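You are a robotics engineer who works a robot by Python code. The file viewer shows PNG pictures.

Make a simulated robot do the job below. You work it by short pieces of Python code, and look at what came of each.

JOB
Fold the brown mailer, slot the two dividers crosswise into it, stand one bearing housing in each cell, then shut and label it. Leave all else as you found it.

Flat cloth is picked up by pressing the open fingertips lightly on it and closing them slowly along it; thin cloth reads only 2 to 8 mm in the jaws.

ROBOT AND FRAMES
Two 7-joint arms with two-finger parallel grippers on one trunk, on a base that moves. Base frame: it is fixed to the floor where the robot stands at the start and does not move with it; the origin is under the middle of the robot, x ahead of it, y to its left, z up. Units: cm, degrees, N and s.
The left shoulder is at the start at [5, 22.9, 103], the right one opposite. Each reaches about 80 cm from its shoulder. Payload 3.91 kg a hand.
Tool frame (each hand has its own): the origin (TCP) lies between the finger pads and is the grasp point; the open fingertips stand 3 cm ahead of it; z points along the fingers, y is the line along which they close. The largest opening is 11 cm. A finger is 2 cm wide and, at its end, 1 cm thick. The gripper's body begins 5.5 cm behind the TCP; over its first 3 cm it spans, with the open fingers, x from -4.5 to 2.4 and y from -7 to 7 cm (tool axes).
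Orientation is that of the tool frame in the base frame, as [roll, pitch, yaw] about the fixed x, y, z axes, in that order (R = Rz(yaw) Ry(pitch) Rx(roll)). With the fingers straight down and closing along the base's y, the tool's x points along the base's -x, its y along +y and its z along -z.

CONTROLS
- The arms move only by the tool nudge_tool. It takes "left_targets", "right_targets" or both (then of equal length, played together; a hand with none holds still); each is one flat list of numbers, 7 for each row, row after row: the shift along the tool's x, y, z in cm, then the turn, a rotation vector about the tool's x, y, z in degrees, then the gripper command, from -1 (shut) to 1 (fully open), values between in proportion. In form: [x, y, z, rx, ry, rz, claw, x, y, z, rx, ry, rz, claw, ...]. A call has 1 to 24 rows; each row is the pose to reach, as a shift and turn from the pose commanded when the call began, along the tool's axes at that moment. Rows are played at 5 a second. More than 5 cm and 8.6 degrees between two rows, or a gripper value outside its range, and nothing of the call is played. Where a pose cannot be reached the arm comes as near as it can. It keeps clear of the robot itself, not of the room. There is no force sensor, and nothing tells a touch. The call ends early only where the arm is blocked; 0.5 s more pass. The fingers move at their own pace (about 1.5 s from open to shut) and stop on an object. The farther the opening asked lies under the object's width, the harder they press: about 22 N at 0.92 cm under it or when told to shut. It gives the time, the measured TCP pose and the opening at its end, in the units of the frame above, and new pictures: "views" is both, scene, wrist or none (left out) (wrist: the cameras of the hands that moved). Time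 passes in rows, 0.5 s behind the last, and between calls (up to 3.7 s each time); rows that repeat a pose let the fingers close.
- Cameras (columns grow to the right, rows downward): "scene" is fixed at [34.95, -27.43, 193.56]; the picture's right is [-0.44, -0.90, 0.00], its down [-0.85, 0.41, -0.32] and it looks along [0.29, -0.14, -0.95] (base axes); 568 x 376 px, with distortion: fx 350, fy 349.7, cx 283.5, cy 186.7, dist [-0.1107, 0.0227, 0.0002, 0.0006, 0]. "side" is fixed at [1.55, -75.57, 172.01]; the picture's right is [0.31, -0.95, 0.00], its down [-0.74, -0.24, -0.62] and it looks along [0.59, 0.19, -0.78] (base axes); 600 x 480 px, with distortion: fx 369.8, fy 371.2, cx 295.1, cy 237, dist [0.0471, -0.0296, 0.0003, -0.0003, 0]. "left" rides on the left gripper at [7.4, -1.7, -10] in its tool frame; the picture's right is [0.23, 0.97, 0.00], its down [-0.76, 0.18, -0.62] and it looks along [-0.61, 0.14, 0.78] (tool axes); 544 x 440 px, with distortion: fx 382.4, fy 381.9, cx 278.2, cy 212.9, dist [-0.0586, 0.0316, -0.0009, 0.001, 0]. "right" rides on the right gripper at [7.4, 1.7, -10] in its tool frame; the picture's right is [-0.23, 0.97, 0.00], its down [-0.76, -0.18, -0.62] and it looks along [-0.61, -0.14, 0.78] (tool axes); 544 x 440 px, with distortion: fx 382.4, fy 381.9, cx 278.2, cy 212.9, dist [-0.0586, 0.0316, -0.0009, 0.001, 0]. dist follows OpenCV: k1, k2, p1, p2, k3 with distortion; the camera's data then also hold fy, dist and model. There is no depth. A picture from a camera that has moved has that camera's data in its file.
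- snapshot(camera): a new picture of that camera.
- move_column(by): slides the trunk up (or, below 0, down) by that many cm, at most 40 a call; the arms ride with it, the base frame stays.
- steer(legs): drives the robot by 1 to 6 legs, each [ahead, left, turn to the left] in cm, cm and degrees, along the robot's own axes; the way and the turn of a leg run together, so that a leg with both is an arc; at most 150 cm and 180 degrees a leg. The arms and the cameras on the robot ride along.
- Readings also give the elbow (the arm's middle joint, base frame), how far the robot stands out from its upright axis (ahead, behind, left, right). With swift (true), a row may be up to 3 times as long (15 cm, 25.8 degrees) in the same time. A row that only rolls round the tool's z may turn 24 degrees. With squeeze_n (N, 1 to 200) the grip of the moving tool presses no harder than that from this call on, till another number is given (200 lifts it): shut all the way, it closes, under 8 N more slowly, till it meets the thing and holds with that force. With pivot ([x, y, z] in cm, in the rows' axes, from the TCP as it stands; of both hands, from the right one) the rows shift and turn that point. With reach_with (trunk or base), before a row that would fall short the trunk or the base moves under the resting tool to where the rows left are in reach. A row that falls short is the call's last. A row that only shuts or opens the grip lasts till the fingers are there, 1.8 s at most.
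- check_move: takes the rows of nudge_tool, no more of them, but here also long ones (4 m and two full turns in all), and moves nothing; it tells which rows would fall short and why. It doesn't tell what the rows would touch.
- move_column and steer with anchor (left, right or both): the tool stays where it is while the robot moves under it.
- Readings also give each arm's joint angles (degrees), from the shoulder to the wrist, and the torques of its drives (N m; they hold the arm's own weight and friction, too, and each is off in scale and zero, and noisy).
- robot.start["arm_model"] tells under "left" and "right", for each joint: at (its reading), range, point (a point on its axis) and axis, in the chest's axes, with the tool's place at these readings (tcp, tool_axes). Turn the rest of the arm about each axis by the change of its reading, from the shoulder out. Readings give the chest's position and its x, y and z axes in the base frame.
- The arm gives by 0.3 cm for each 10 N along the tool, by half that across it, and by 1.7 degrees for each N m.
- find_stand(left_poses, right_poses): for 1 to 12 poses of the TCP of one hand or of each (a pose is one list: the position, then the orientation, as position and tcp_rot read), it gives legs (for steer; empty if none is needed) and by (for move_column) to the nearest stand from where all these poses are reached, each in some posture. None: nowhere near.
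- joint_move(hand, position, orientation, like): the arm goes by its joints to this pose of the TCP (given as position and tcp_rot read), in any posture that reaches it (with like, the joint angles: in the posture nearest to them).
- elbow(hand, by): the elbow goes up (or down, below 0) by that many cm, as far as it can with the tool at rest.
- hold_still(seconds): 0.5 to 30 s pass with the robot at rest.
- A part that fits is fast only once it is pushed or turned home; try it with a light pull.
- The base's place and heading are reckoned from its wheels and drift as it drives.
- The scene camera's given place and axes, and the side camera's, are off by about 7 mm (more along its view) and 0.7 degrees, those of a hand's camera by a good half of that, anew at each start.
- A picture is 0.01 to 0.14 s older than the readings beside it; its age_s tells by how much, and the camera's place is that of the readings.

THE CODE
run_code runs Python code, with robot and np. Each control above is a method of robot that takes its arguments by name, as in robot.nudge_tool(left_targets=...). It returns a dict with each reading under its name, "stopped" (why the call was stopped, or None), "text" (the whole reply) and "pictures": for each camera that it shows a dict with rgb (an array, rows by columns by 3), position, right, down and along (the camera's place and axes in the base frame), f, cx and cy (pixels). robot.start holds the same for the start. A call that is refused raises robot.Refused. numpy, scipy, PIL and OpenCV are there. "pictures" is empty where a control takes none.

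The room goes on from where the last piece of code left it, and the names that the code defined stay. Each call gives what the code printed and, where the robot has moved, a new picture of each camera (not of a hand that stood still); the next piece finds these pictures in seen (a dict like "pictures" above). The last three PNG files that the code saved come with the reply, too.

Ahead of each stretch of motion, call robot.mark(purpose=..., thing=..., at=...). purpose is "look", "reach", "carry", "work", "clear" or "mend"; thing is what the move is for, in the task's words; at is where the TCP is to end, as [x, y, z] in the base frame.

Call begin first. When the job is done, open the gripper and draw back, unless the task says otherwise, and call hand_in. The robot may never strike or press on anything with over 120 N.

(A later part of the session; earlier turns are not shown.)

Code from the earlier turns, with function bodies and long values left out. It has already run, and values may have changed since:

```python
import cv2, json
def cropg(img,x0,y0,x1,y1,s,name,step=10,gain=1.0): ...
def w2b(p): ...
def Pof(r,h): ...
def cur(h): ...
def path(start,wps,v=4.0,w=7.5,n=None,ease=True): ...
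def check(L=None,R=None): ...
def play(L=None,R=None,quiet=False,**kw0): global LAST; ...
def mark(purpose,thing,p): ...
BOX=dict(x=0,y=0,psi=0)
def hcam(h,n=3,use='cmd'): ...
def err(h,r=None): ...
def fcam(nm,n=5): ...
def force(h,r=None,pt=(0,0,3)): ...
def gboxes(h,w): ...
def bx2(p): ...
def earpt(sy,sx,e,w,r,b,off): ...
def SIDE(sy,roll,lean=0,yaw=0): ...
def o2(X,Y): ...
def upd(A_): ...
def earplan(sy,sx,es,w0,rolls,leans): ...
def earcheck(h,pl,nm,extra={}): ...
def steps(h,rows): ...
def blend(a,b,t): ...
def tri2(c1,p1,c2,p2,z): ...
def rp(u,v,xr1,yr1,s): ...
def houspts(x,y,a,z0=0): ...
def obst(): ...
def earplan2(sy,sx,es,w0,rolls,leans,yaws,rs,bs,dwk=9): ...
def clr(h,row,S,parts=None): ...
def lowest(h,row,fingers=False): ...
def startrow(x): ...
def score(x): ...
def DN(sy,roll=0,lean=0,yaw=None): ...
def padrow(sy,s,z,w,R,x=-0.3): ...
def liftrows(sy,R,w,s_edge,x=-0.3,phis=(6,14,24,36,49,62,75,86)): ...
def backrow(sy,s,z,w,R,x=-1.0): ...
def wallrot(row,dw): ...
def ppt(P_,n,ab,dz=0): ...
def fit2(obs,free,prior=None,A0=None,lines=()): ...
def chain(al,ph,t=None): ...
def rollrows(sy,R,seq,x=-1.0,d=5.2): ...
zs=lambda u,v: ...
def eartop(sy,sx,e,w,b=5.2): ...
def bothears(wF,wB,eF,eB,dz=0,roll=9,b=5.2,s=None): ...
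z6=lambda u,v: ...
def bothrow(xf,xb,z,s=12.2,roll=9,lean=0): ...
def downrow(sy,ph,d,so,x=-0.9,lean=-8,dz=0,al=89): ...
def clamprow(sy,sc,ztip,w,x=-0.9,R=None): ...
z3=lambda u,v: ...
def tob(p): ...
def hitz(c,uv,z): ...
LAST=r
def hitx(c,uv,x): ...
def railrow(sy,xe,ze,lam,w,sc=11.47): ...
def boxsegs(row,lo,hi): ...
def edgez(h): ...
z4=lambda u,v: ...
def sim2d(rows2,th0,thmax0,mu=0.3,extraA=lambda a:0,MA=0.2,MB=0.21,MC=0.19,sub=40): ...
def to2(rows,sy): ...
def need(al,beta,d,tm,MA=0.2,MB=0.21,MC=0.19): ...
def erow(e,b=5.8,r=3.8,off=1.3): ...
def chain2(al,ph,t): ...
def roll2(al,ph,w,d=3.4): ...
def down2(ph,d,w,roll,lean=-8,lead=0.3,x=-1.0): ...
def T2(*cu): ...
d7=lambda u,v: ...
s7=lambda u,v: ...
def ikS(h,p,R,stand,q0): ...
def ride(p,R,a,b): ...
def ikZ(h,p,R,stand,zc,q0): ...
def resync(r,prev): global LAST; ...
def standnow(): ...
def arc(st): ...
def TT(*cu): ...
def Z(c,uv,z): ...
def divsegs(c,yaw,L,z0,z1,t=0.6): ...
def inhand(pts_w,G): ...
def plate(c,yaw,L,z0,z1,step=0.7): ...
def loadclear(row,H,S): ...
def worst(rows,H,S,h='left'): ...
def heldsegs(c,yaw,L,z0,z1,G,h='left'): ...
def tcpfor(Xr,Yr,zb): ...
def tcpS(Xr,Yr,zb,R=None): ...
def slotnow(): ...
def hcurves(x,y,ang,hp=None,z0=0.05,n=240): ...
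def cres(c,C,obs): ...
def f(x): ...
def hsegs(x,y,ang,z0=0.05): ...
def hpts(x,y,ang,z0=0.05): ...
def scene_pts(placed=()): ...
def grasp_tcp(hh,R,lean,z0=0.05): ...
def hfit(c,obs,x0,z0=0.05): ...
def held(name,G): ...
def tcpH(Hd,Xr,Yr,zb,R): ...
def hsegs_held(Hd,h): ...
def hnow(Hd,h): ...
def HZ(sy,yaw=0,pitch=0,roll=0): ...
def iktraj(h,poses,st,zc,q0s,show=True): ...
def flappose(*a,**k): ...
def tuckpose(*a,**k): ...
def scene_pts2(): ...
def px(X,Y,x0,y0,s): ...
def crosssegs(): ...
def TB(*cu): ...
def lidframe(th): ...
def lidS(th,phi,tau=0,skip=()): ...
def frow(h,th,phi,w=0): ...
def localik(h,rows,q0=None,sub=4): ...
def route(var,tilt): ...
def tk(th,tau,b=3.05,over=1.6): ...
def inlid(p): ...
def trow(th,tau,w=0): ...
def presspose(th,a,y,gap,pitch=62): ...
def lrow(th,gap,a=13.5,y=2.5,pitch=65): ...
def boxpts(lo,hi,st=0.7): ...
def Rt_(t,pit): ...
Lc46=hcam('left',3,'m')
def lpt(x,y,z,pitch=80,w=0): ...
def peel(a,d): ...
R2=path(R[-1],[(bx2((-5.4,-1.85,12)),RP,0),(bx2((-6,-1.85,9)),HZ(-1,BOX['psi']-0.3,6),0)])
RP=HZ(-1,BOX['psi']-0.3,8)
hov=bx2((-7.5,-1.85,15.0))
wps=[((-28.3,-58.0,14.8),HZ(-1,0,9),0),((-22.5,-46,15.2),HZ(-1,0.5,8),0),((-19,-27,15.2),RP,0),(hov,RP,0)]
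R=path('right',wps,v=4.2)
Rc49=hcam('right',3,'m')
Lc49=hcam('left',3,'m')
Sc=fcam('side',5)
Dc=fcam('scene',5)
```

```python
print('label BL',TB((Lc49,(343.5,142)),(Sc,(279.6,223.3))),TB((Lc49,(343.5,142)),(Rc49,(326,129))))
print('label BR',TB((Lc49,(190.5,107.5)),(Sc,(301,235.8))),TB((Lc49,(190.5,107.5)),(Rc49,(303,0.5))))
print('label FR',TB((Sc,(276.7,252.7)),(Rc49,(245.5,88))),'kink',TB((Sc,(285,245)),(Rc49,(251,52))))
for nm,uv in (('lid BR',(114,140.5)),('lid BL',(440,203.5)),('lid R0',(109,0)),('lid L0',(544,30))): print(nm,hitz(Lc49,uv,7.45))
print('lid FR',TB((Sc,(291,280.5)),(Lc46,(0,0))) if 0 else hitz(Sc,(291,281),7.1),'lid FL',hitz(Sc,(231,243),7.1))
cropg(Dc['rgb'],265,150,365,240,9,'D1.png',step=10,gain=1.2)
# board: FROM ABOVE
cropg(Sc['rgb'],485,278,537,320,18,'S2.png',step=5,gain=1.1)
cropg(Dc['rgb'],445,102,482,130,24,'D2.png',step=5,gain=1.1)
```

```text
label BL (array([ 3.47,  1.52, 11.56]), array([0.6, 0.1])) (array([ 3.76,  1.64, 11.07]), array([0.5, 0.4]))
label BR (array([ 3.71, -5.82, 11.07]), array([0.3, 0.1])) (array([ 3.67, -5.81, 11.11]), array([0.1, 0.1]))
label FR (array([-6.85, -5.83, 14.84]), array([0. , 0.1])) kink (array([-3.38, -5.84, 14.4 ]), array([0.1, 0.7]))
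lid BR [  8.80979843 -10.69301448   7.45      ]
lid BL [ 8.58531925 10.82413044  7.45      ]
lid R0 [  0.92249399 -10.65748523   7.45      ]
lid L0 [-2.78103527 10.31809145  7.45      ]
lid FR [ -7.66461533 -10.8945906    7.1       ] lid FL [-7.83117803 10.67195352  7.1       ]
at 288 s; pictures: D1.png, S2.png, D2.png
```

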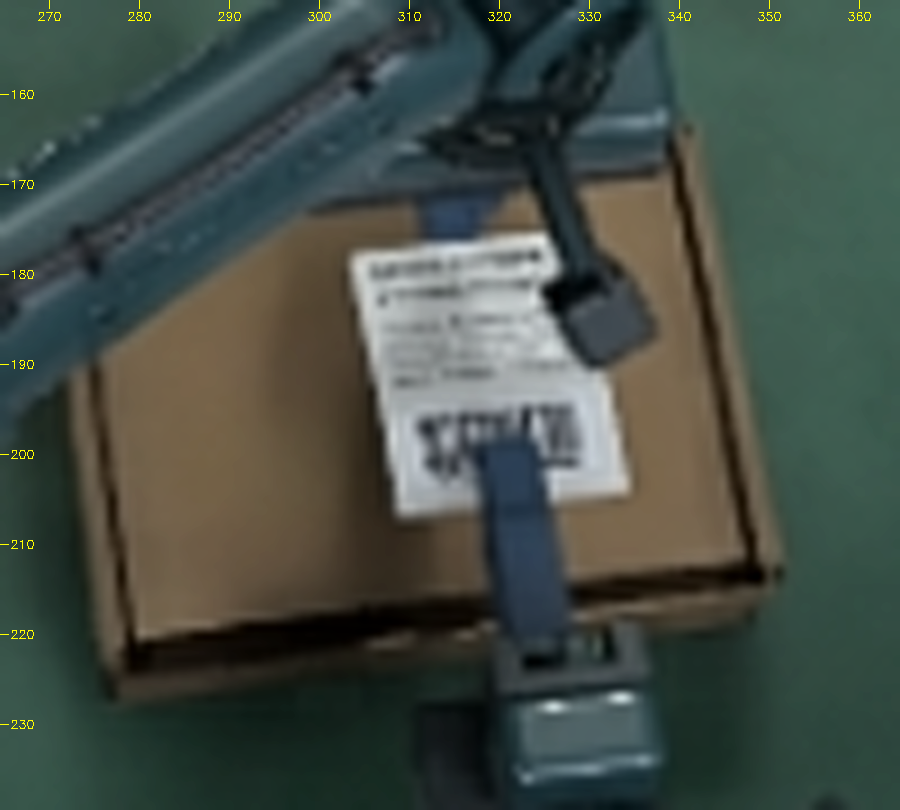

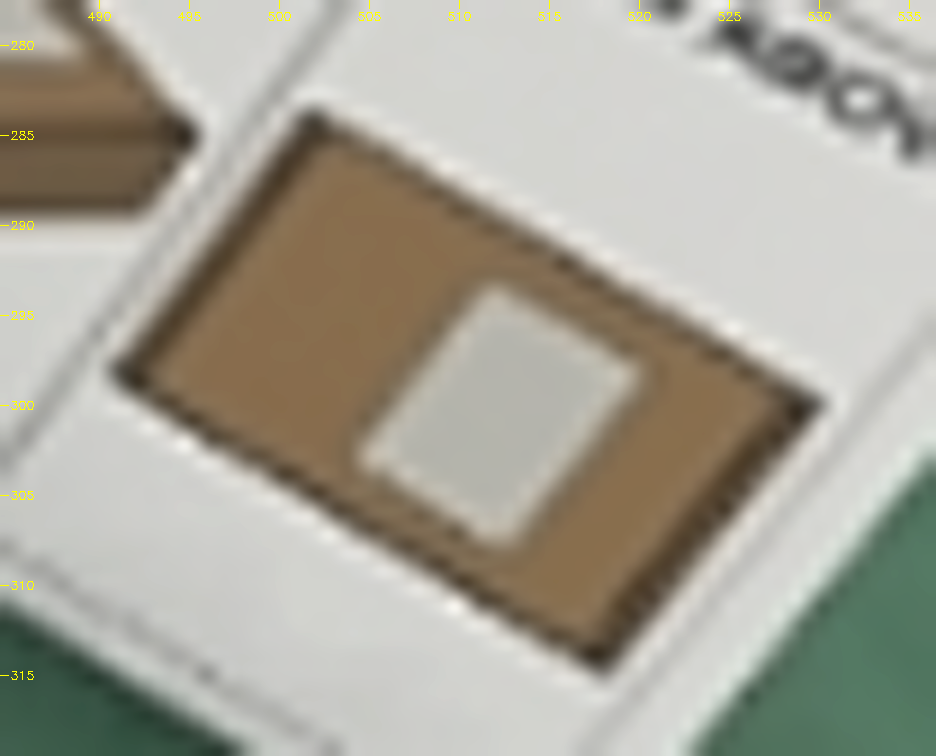

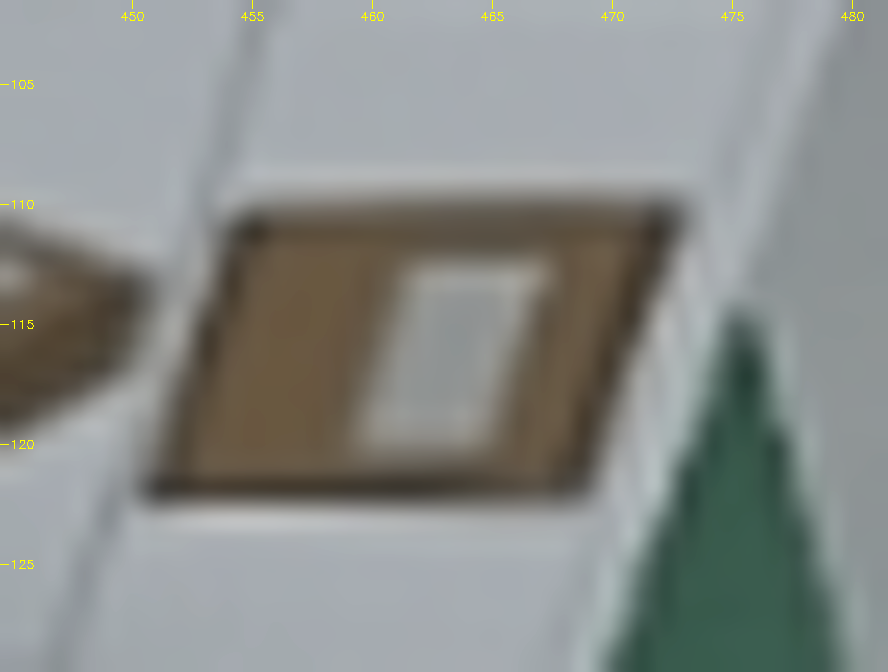

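```python
src=np.float32([(501.6,283.3),(530.4,299.8),(518,315),(490.5,298.1)]); dst=np.float32([(8.7,11.9),(8.7,-11.9),(-8.7,-11.9),(-8.7,11.9)])
Hm=cv2.getPerspectiveTransform(src,dst)
lab=cv2.perspectiveTransform(np.float32([[(511.6,292.7),(520.6,298),(512.7,308.4),(503.9,302.9)]]),Hm)[0]; print(lab.round(2),lab.mean(0))
# lid height: front edge from right cam + side cam
print('lid BL',TB((Lc49,(440,203.5)),(Rc49,(367.5,191))))
for uv in [(521,0),(505,120),(487,257)]:
    o=tob(w2b(Rc49['position'])); p=hitz(Rc49,uv,7.2); d=p-o
    print(uv,[(o+d*(X-o[0])/d[0]).round(2) for X in (-7.8,-7.6,-7.4)])
```

```text
[[ 5.81  1.69]
 [ 5.74 -5.78]
 [-6.06 -6.  ]
 [-5.94  1.56]] [-0.11443257 -2.1312187 ]
lid BL (array([ 8.38, 10.69,  7.72]), array([1. , 0.7]))
(521, 0) [array([-7.8 , -6.44,  7.41]), array([-7.6 , -6.38,  7.27]), array([-7.4 , -6.32,  7.13])]
(505, 120) [array([-7.8 , -3.04,  7.38]), array([-7.6 , -2.91,  7.24]), array([-7.4 , -2.78,  7.1 ])]
(487, 257) [array([-7.8 ,  3.14,  7.29]), array([-7.6 ,  3.39,  7.14]), array([-7.4 ,  3.65,  7.  ])]
at 288 s; pictures: none, as the robot has not moved
```

```python
eR=err('right').copy(); eL=err('left').copy()
def rr(x,z,w=0,R_=None): return (bx2((x,-1.9,z))-eR,RP if R_ is None else R_,w)
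wps=[rr(-5.55,12.3),rr(-5.5,11.46),rr(-5.9,10.35),rr(-6.15,9.2)]
R=path('right',wps,v=1.3)
L=path('left',[lpt(3.8,-1.9,12.6,89),lpt(4.0,-2.1,9.4,89)],v=1.3,n=len(R))
for a,b in zip(L,R): print(tob(a[0]+a[1][:,2]*3.05).round(1),tob(b[0]).round(1))
check(L,R)
mark('carry','label',R[-1][0])
play(L,R)
print(force('left'),err('left'),force('right'),err('right'))
Rc50=hcam('right',3,'m'); Lc50=hcam('left',3,'m'); Sc=fcam('side',5); Dc=fcam('scene',5)
cropg(Lc50['rgb'],0,0,544,440,2,'L.png',step=40,gain=1.0)
cropg(Sc['rgb'],220,195,340,310,8,'S1.png',step=10,gain=1.1)
cropg(Rc50['rgb'],0,0,544,440,2,'R.png',step=40,gain=1.2)
```

```text
[ 3.4 -1.7 13.9] [-7.  -1.8 14.7]
[ 3.5 -1.9 13.1] [-6.2 -1.8 13.9]
[ 3.6 -2.1 12.3] [-5.5 -1.8 13. ]
[ 3.6 -2.2 11.4] [-5.3 -1.8 11.9]
[ 3.7 -2.2 10.5] [-5.5 -1.8 10.8]
[ 3.7 -2.2  9.7] [-5.8 -1.8  9.7]
[ 3.8 -2.3  9.3] [-5.9 -1.8  9.1]
7 rows: every row is in reach
left at [-8.87 -3.81 12.58] err [0.17 0.11 0.27] rot err [ 0.  -0.6  0.2] w 0.0 q [90.9, 2.0, -96.8, 60.3, 92.8, -83.8, 59.8] tq [15.4, -0.34, 5.27, -0.48, -0.07, 0.01, 0.01] elbow [-27.  20.  34.]
right at [-18.89  -3.8    9.17] err [-0.19 -0.04  0.03] rot err [0.1 0.  0.4] w 0.01 q [55.6, 21.2, -103.2, 115.2, -31.2, -97.7, 8.6] tq [9.82, -0.95, 4.14, 2.85, -1.02, -0.17, 0.02] elbow [-34. -34.  17.]
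clock 289.6 chest [-63.   -1.4  34. ] stopped: None
[-0.3 -0.1  0.1] [0.17036653 0.10798352 0.27232251] [ 1.4  0.1 -0.7] [-0.19265196 -0.03855113  0.03      ]
at 290 s; pictures: scene, right, left, side, L.png, S1.png, R.png
```

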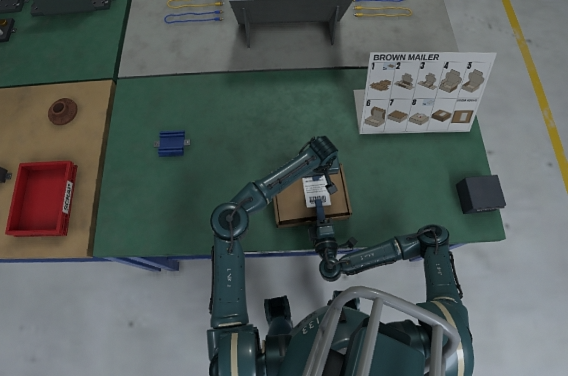

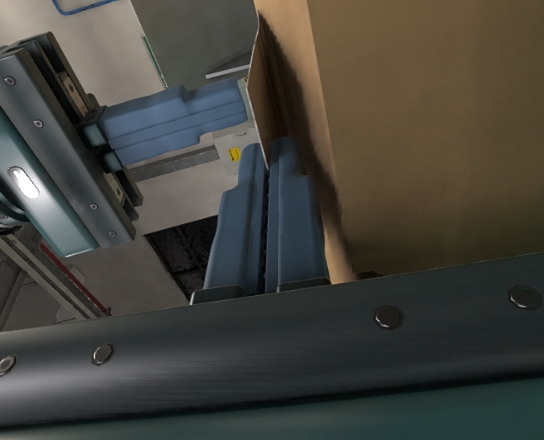

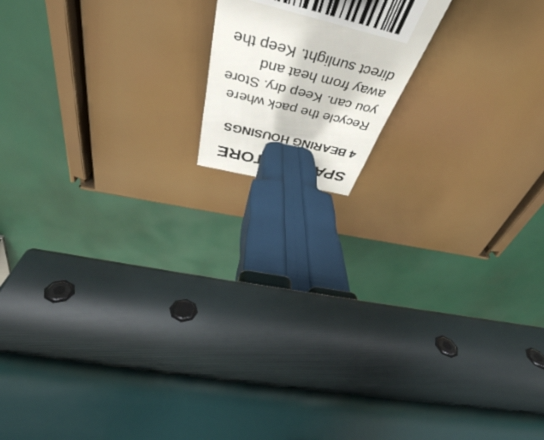

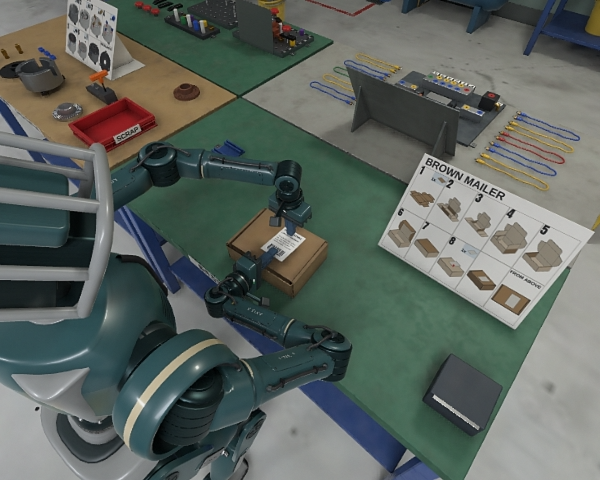

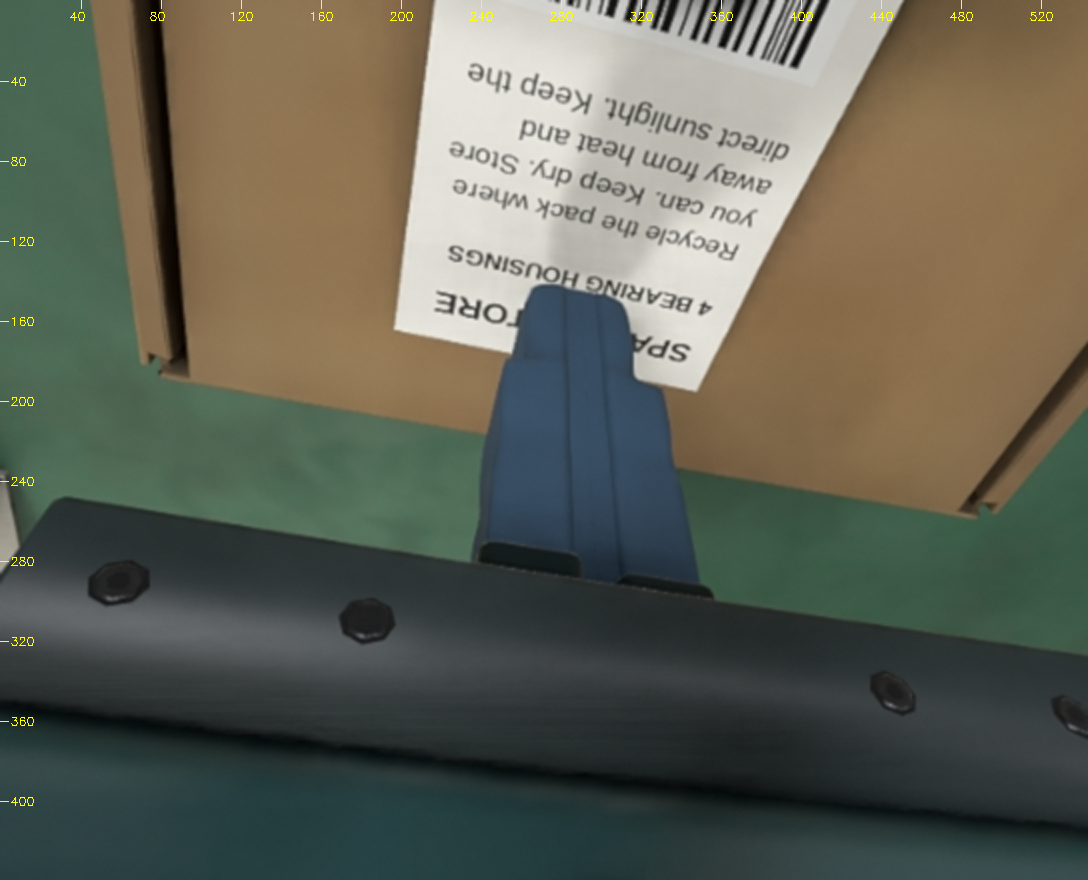

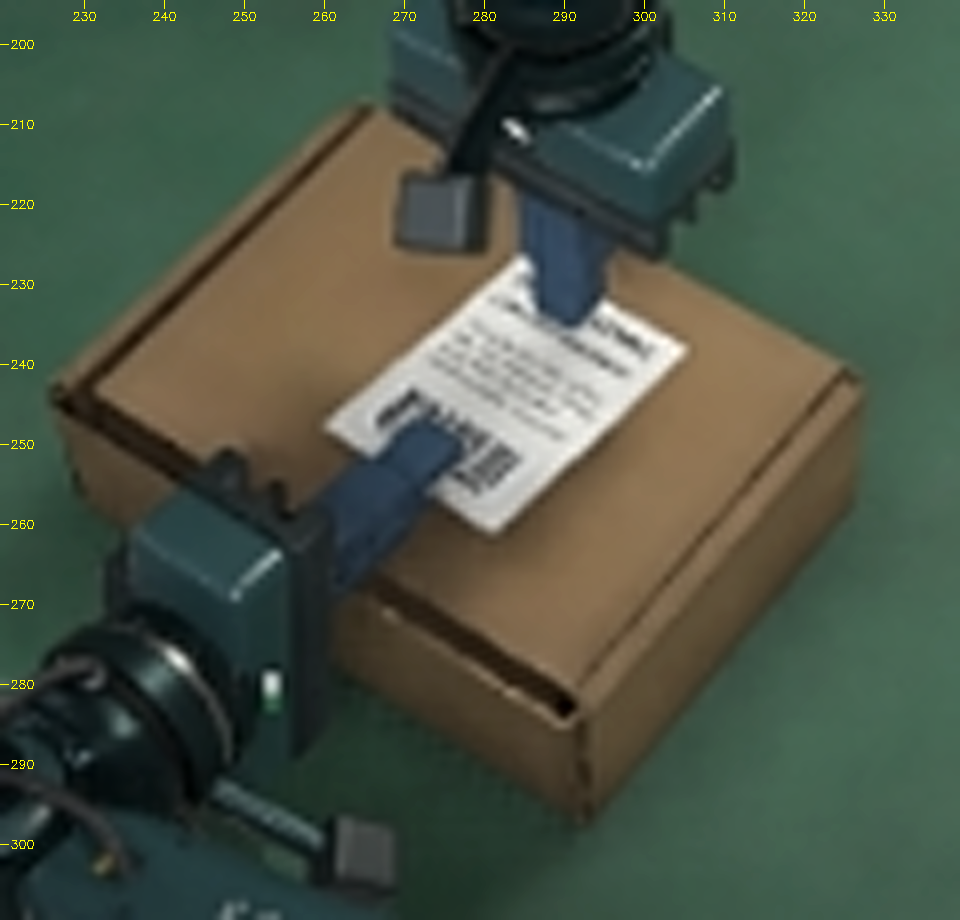

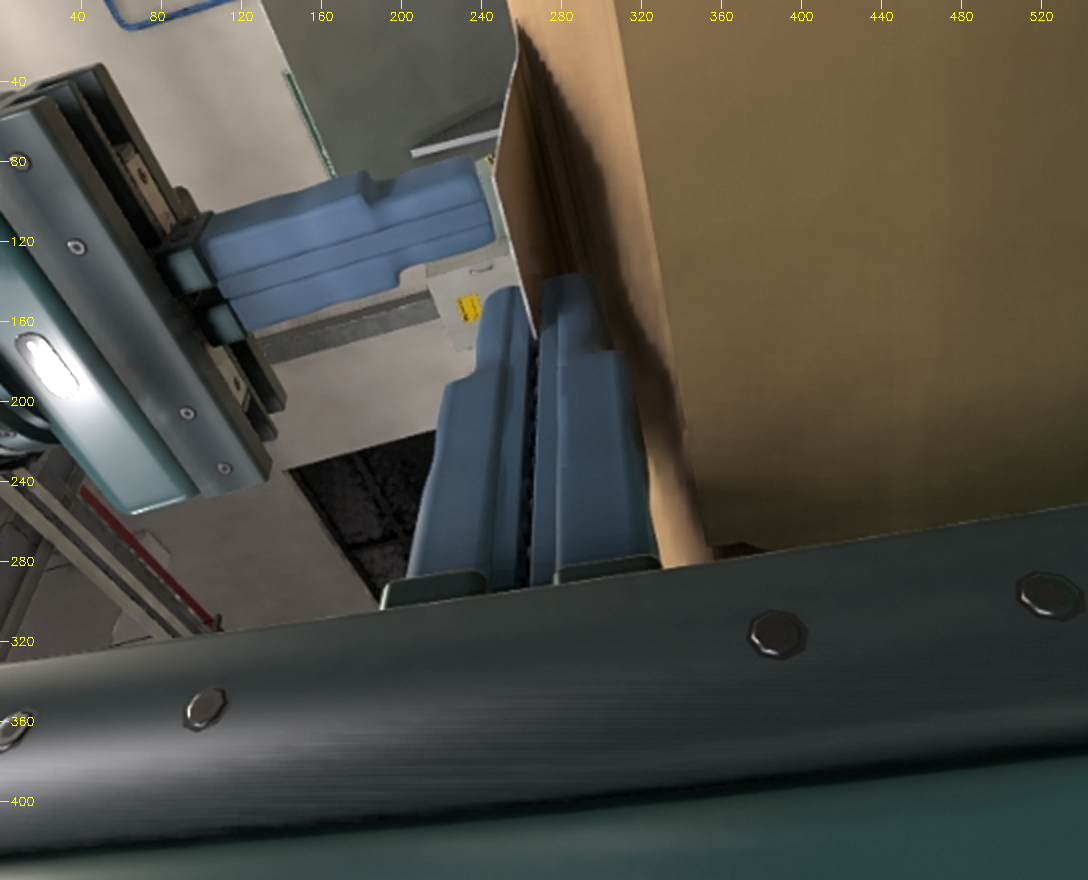

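```python
print('label BR',TB((Lc50,(196.7,164.3)),(Sc,(305.6,238))),TB((Lc50,(196.7,164.3)),(Rc50,(256.5,9))),hitz(Lc50,(196.7,164.3),7.5))
print('label BL',hitz(Lc50,(347.8,195.3),7.5))
print('lid BR',TB((Lc50,(94,188.5)),(Lc49,(114,140.5))),hitz(Lc50,(94,188.5),7.5),'lid BL',TB((Lc50,(480,256.5)),(Lc49,(440,203.5))),hitz(Lc50,(480,256.5),7.5))
print('FR',TB((Sc,(281,261.3)),(Rc50,(245.5,88))))
print(tob(w2b(Pof(LAST,'left')))+np.array([0,0,-3.05]))
```

```text
label BR (array([ 6.03, -5.81,  7.71]), array([0.1, 0. ])) (array([ 6.1 , -5.84,  7.6 ]), array([0.4, 0.4])) [ 6.17047503 -5.8287504   7.5       ]
label BL [6.21565269 1.71174111 7.5       ]
lid BR (array([  8.57, -10.59,   7.8 ]), array([0.4, 0.3])) [  8.82120048 -10.72784574   7.5       ] lid BL (array([ 8.58, 10.78,  7.5 ]), array([0.5, 0.4])) [ 8.5997313 10.768814   7.5      ]
FR (array([-5.24, -5.75,  8.99]), array([0.2, 1.9]))
[ 3.87128789 -2.14879871  9.53      ]
at 290 s; pictures: none, as the robot has not moved
```

```python
eL=err('left').copy()
L=path('left',[lpt(4.3,-2.05,7.2,89.5)],v=0.9)
print(len(L))
mark('work','label',L[-1][0])
play(L,None)
print(force('left'),err('left')-eL,force('right'),err('right'))
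Rc51=hcam('right',3,'m'); Lc51=hcam('left',3,'m'); Sc=fcam('side',5)
cropg(Lc51['rgb'],0,0,544,440,2,'L.png',step=40,gain=1.0)
cropg(Rc51['rgb'],140,0,400,240,4,'R.png',step=20,gain=1.4)
```

```text
4
left at [-8.59 -3.77 10.46] err [0.05 0.04 0.48] rot err [-0.2 -0.4 -0. ] w 0.0 q [88.5, 1.0, -97.1, 57.4, 91.8, -82.7, 58.0] tq [11.38, -0.05, 3.15, -1.17, -0.15, -0.04, -0.07] elbow [-27.  20.  33.]
right at [-18.89  -3.81   9.21] err [-0.19 -0.05  0.07] rot err [0.1 0.  0.4] w 0.01 q [55.6, 21.3, -103.1, 115.2, -31.1, -97.5, 8.6] tq [9.69, -0.79, 3.89, 3.32, -1.01, -0.33, -0.02] elbow [-34. -34.  17.]
clock 291.1 chest [-63.1  -1.4  34. ] stopped: None
[-0.8 -0.6  7.6] [-0.11596476 -0.06842458  0.21011613] [ 3.4  0.9 -1.1] [-0.18918731 -0.04793176  0.07      ]
at 291 s; pictures: scene, left, side, L.png, R.png
```

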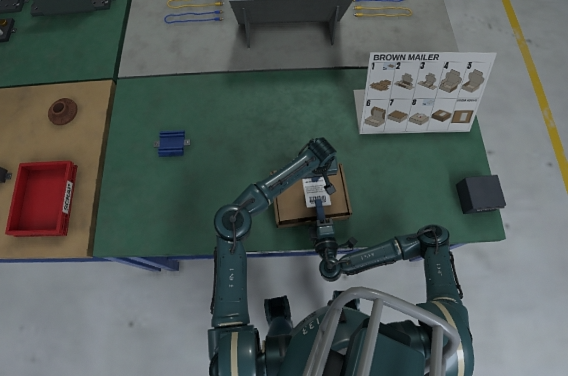

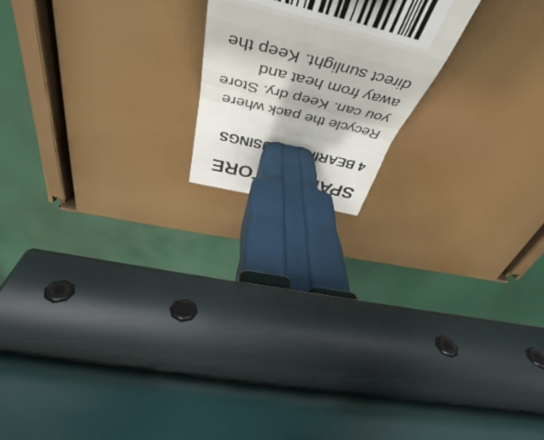

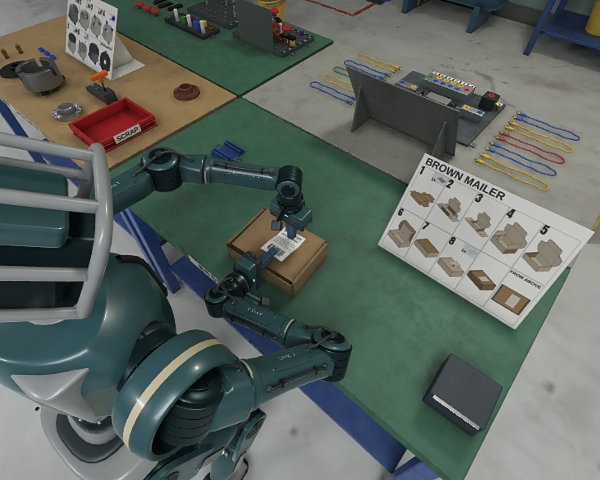

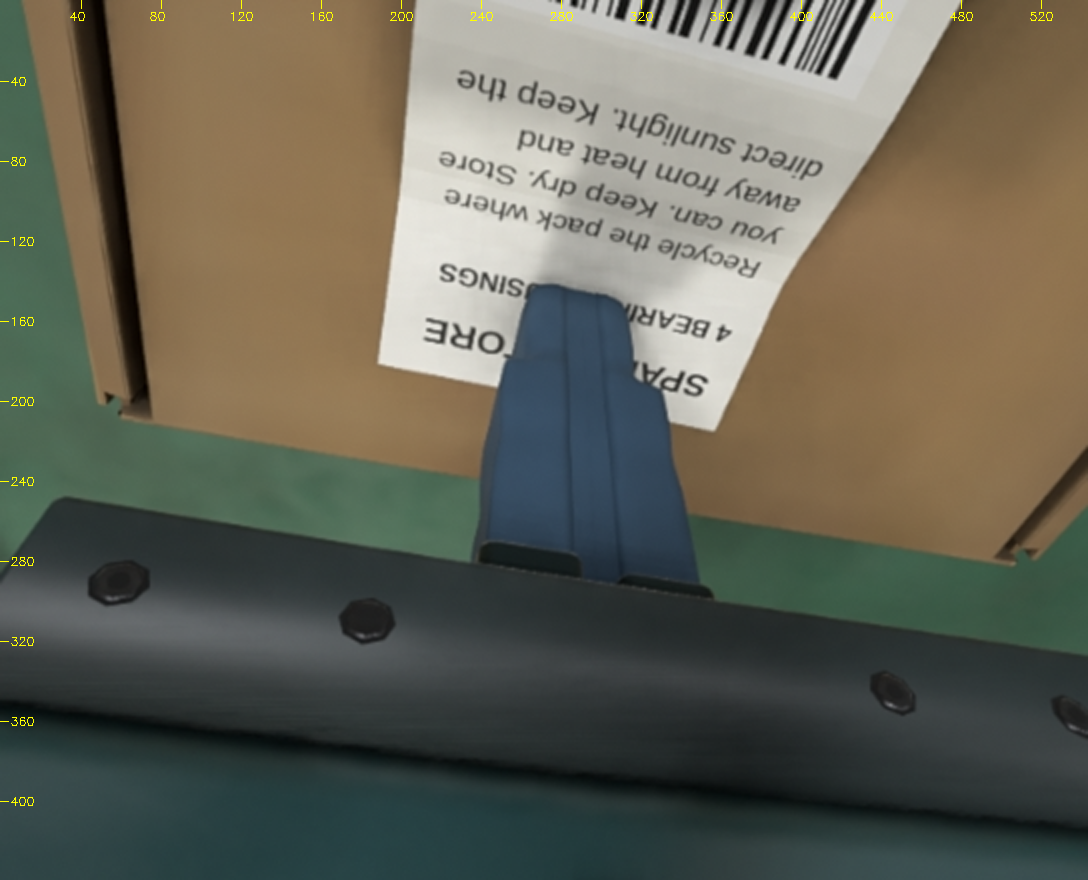

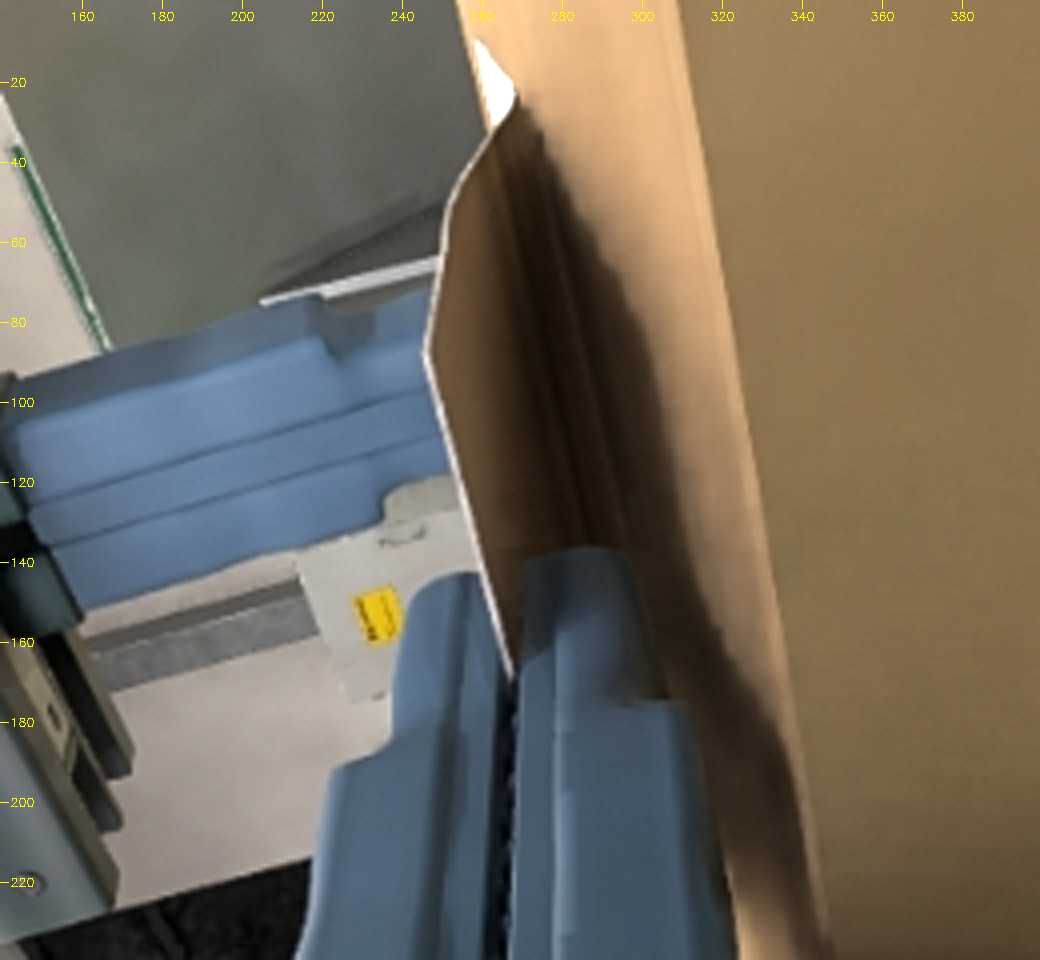

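```python
p0,R0r,_=cur('right'); zt=R0r[:,2]
R1=[(p0,R0r,0.75)]
wps=[(p0-3.0*zt+[0,0,0.1],R0r,1.0),(p0-4.3*zt+[0,-1.5,1.0],R0r,2.0),((-24,-14,12.5),HZ(-1,5,8),5.0),((-23,-27,13.0),HZ(-1,10,8),8.0)]
R2=path(R1[-1],wps[:1],v=1.6,ease=False)+path(wps[0],wps[1:],v=3.8)
R=R1+R2
for b in R: print(tob(b[0]).round(1),round(b[2],1))
check(None,R)
for (q,e_,el),r_ in zip(localik('right',R),R): print(r_[0].round(1),q.round(0),round(e_,2),el.round(0))
```

```text
[-5.9 -1.8  9.1] 0.8
[-7.4 -1.8  9.4] 0.9
[-8.9 -1.8  9.7] 1.0
[-10.   -2.9  10.5] 1.7
[-10.9  -6.   11.6] 3.0
[-11.4  -9.4  12.2] 4.2
[-11.5 -12.9  12.6] 5.2
[-11.5 -16.3  12.8] 6.0
[-11.4 -19.8  12.9] 6.8
[-11.1 -23.2  13. ] 7.6
[-10.8 -25.   13. ] 8.0
11 rows: every row is in reach
[-18.7  -3.8   9.1] [  54.   21. -101.  114.  -32.  -97.    7.] 0.0 [-34. -34.  16.]
[-20.2  -3.8   9.4] [  51.   21. -100.  117.  -34.  -98.    5.] 0.0 [-35. -34.  15.]
[-21.7  -3.8   9.7] [ 48.  22. -99. 119. -37. -99.   2.] 0.0 [-36. -34.  14.]
[-22.7  -4.9  10.5] [  46.   24.  -97.  123.  -39. -100.   -1.] 0.0 [-37. -35.  14.]
[-23.5  -8.1  11.6] [ 45.  31. -96. 130. -41. -97.  -2.] 0.0 [-39. -39.  14.]
[-23.9 -11.5  12.2] [ 45.  40. -96. 135. -41. -92.  -0.] 0.0 [-41. -43.  16.]
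[-24.  -14.9  12.6] [ 45.  49. -96. 138. -42. -86.   3.] 0.0 [-43. -47.  19.]
[-23.9 -18.4  12.8] [ 45.  59. -96. 140. -43. -79.   7.] 0.0 [-46. -50.  22.]
[-23.7 -21.8  12.9] [ 46.  68. -96. 141. -45. -71.  13.] 0.0 [-49. -52.  25.]
[-23.3 -25.3  13. ] [ 47.  77. -96. 140. -47. -62.  20.] 0.0 [-52. -54.  28.]
[-23. -27.  13.] [ 47.  81. -95. 138. -49. -57.  23.] 0.0 [-53. -55.  29.]
at 291 s; pictures: scene, side
```

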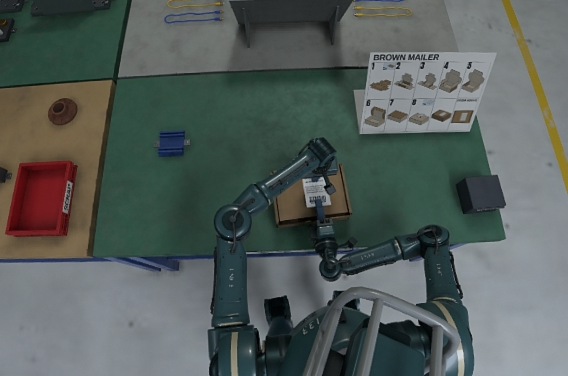

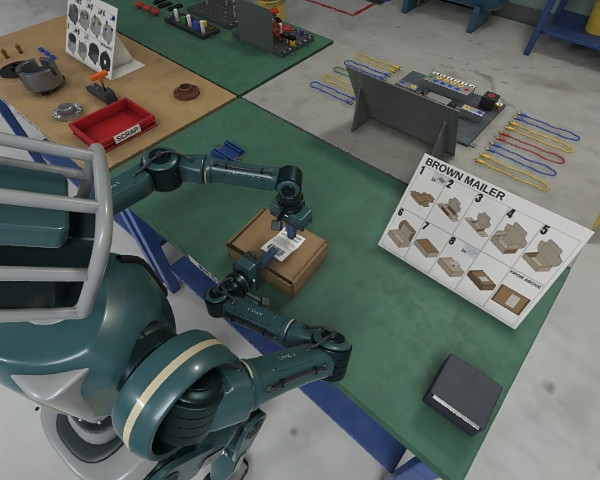

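```python
ws=[0.7,0.7,0.7,0.7,0.7,2.0,3.6,5.5,7.2,8.5,9]
R=[(p,R_,w) for (p,R_,_),w in zip(R,ws)]
L=[lpt(4.3,-2.05,7.1,89.5)]*len(R)
mark('clear','label',R[-1][0])
play(L,R)
print(force('left'),err('left')-eL,force('right'),err('right'))
Rc52=hcam('right',3,'m'); Lc52=hcam('left',3,'m'); Sc=fcam('side',5)
cropg(Lc52['rgb'],0,0,544,440,2,'L.png',step=40,gain=1.0)
cropg(Sc['rgb'],220,195,340,310,8,'S1.png',step=10,gain=1.1)
cropg(Rc52['rgb'],0,0,544,440,2,'R.png',step=40,gain=1.2)
```

```text
left at [-8.57 -3.76 10.46] err [0.07 0.05 0.58] rot err [ 0.  -0.4 -0.1] w 0.0 q [88.6, 0.9, -97.0, 57.1, 91.9, -82.9, 57.7] tq [11.52, 0.48, 2.78, -1.2, -0.41, 0.29, -0.02] elbow [-27.  20.  33.]
right at [-23.29 -27.09  13.02] err [-0.29 -0.09  0.02] rot err [0.1 0.  0.3] w 9.03 q [62.4, 80.8, -111.7, 138.8, -49.8, -58.8, 25.9] tq [5.44, 3.46, 3.49, 2.65, -0.69, -0.48, -0.04] elbow [-52. -55.  30.]
clock 294.0 chest [-63.   -1.5  33.9] stopped: None
[-2.6 -0.1  9.3] [-0.0972035  -0.06149527  0.31011613] [-0.4  0.2  0.1] [-0.28934037 -0.09463765  0.02      ]
at 294 s; pictures: scene, right, side, L.png, S1.png, R.png
```

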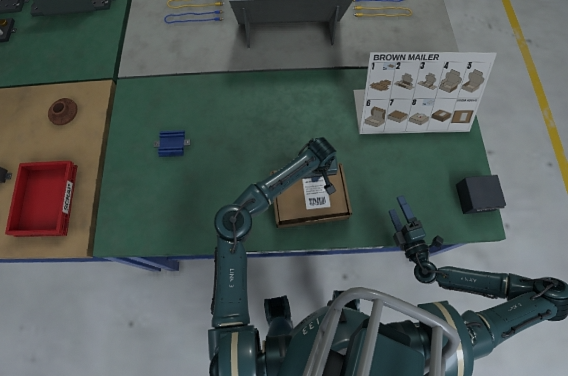

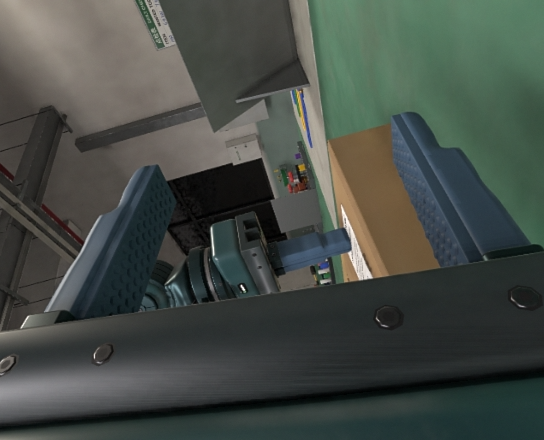

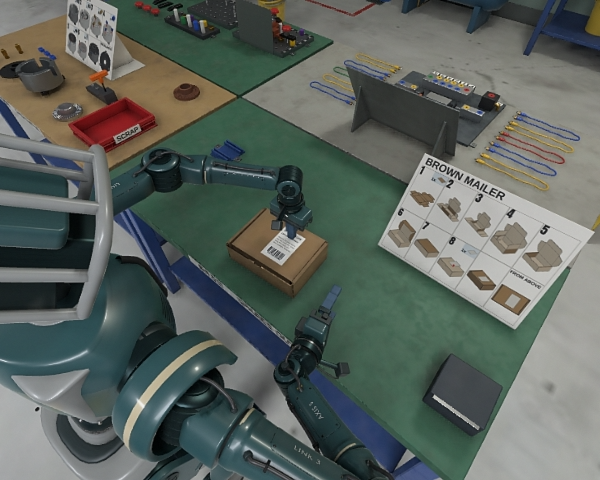

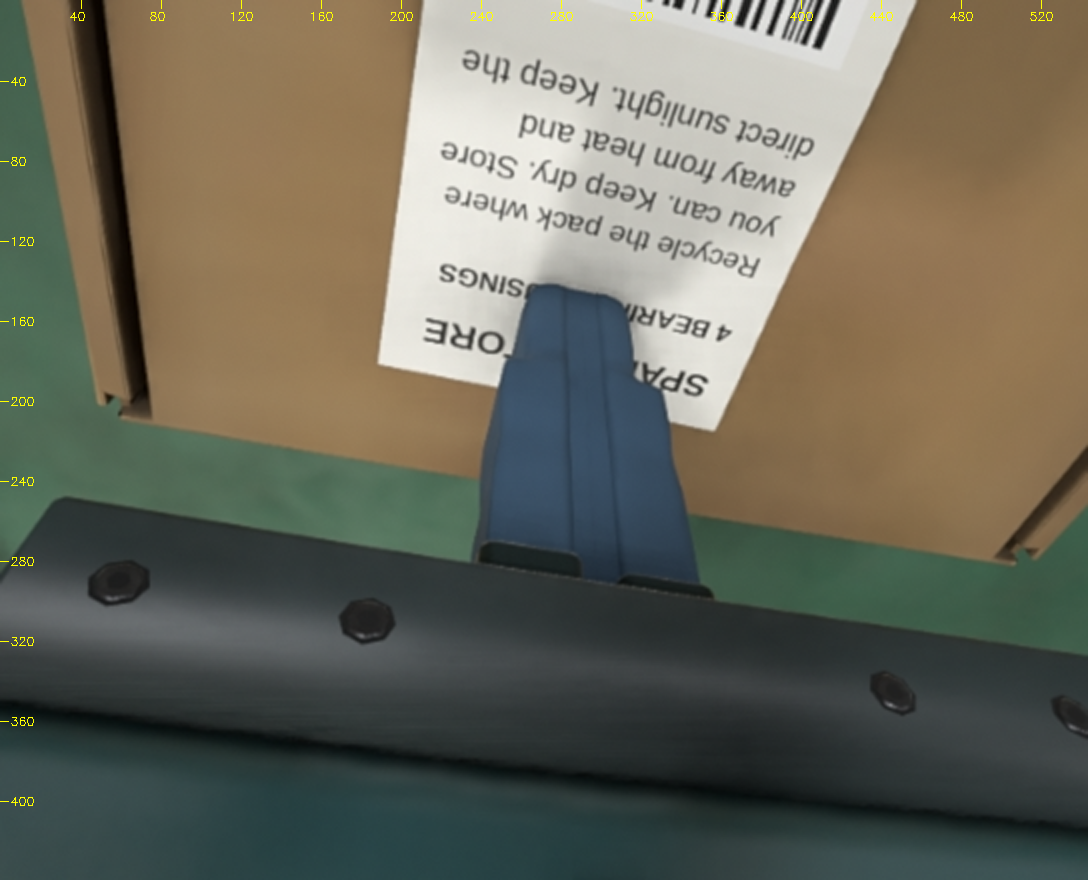

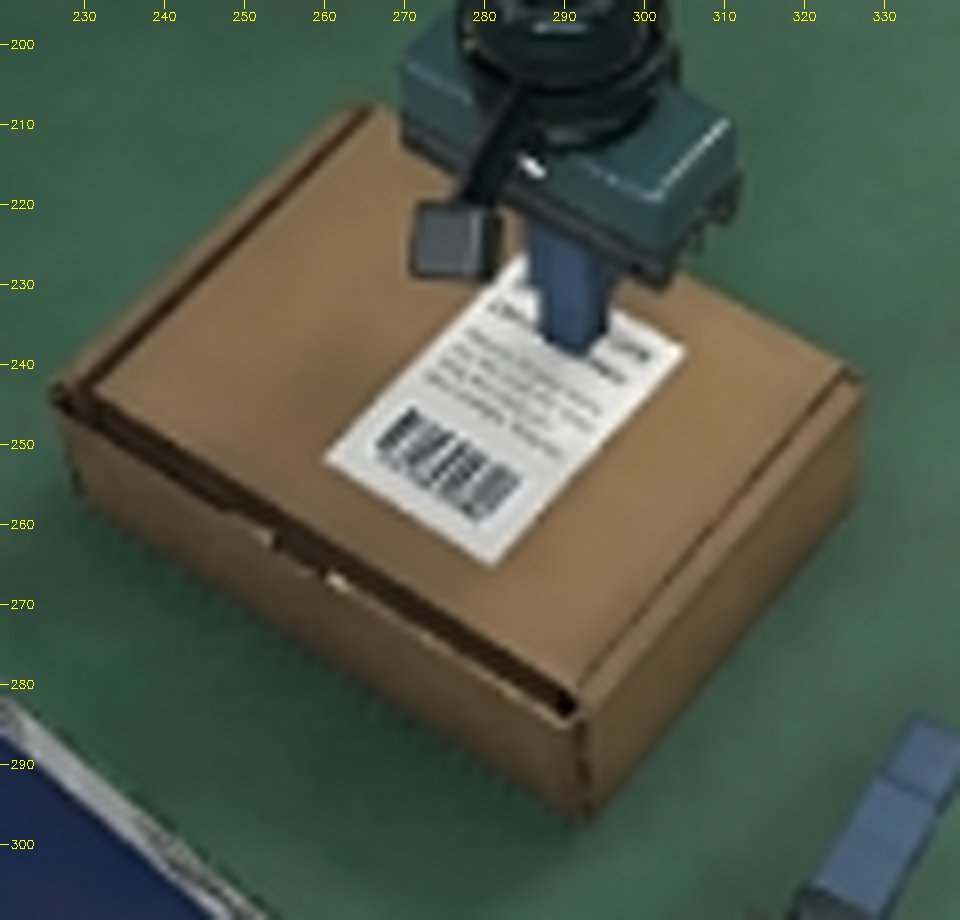

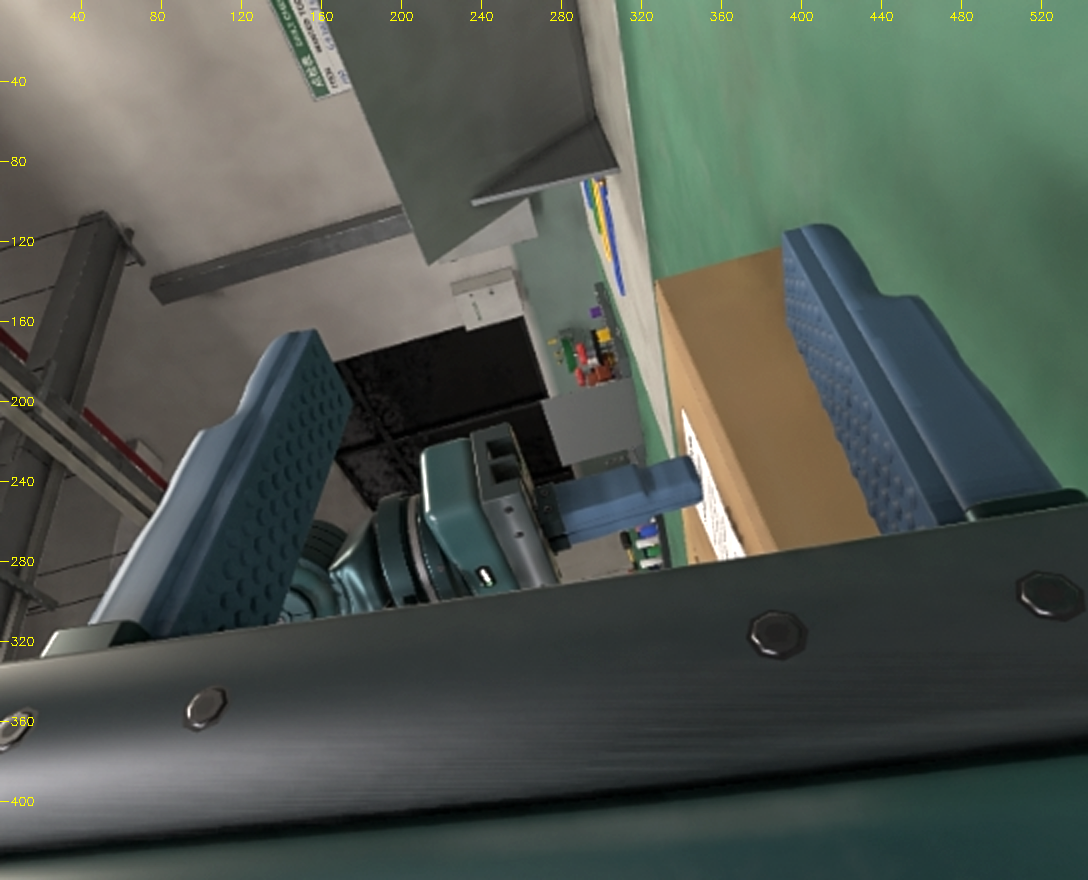

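```python
L=[lpt(4.2,-2.05,8.0,89.5,0),lpt(2.4,-2.05,8.7,89.5,1.5),lpt(0.7,-2.05,8.3,89.5,3.2),lpt(0.4,-2.05,7.55,89.5,3.2),lpt(0.4,-2.05,6.93,89.5,3.2)]
check(L)
mark('work','label',L[-1][0])
play(L,None)
print(force('left'),err('left')-eL,tob(w2b(Pof(LAST,'left')))-[0,0,3.05])
Rc53=hcam('right',3,'m'); Lc53=hcam('left',3,'m'); Sc=fcam('side',5)
cropg(Lc53['rgb'],0,0,544,440,2,'L.png',step=40,gain=1.0)
cropg(Sc['rgb'],220,195,340,310,8,'S1.png',step=10,gain=1.1)
```

```text
5 rows: every row is in reach
left at [-12.51  -3.81  10.38] err [0.03 0.1  0.67] rot err [ 0.1 -0.7  0.2] w 3.18 q [88.9, 5.6, -97.9, 71.1, 90.6, -81.6, 67.3] tq [9.54, 1.07, 2.52, -0.53, -0.17, 0.06, -0.12] elbow [-27.  22.  33.]
right at [-23.3  -27.06  13.06] err [-0.3  -0.06  0.06] rot err [ 0.  -0.1  0.2] w 9.03 q [61.9, 80.2, -112.0, 138.3, -50.5, -59.4, 26.3] tq [4.98, 3.56, 3.12, 2.85, -0.85, -0.51, 0.01] elbow [-52. -54.  30.]
clock 295.2 chest [-63.   -1.5  34.2] stopped: None
[-1.2 -0.3 11.3] [-0.13605168 -0.00790934  0.40011613] [ 0.23717349 -2.05439276  7.33      ]
at 295 s; pictures: scene, left, side, L.png, S1.png
```

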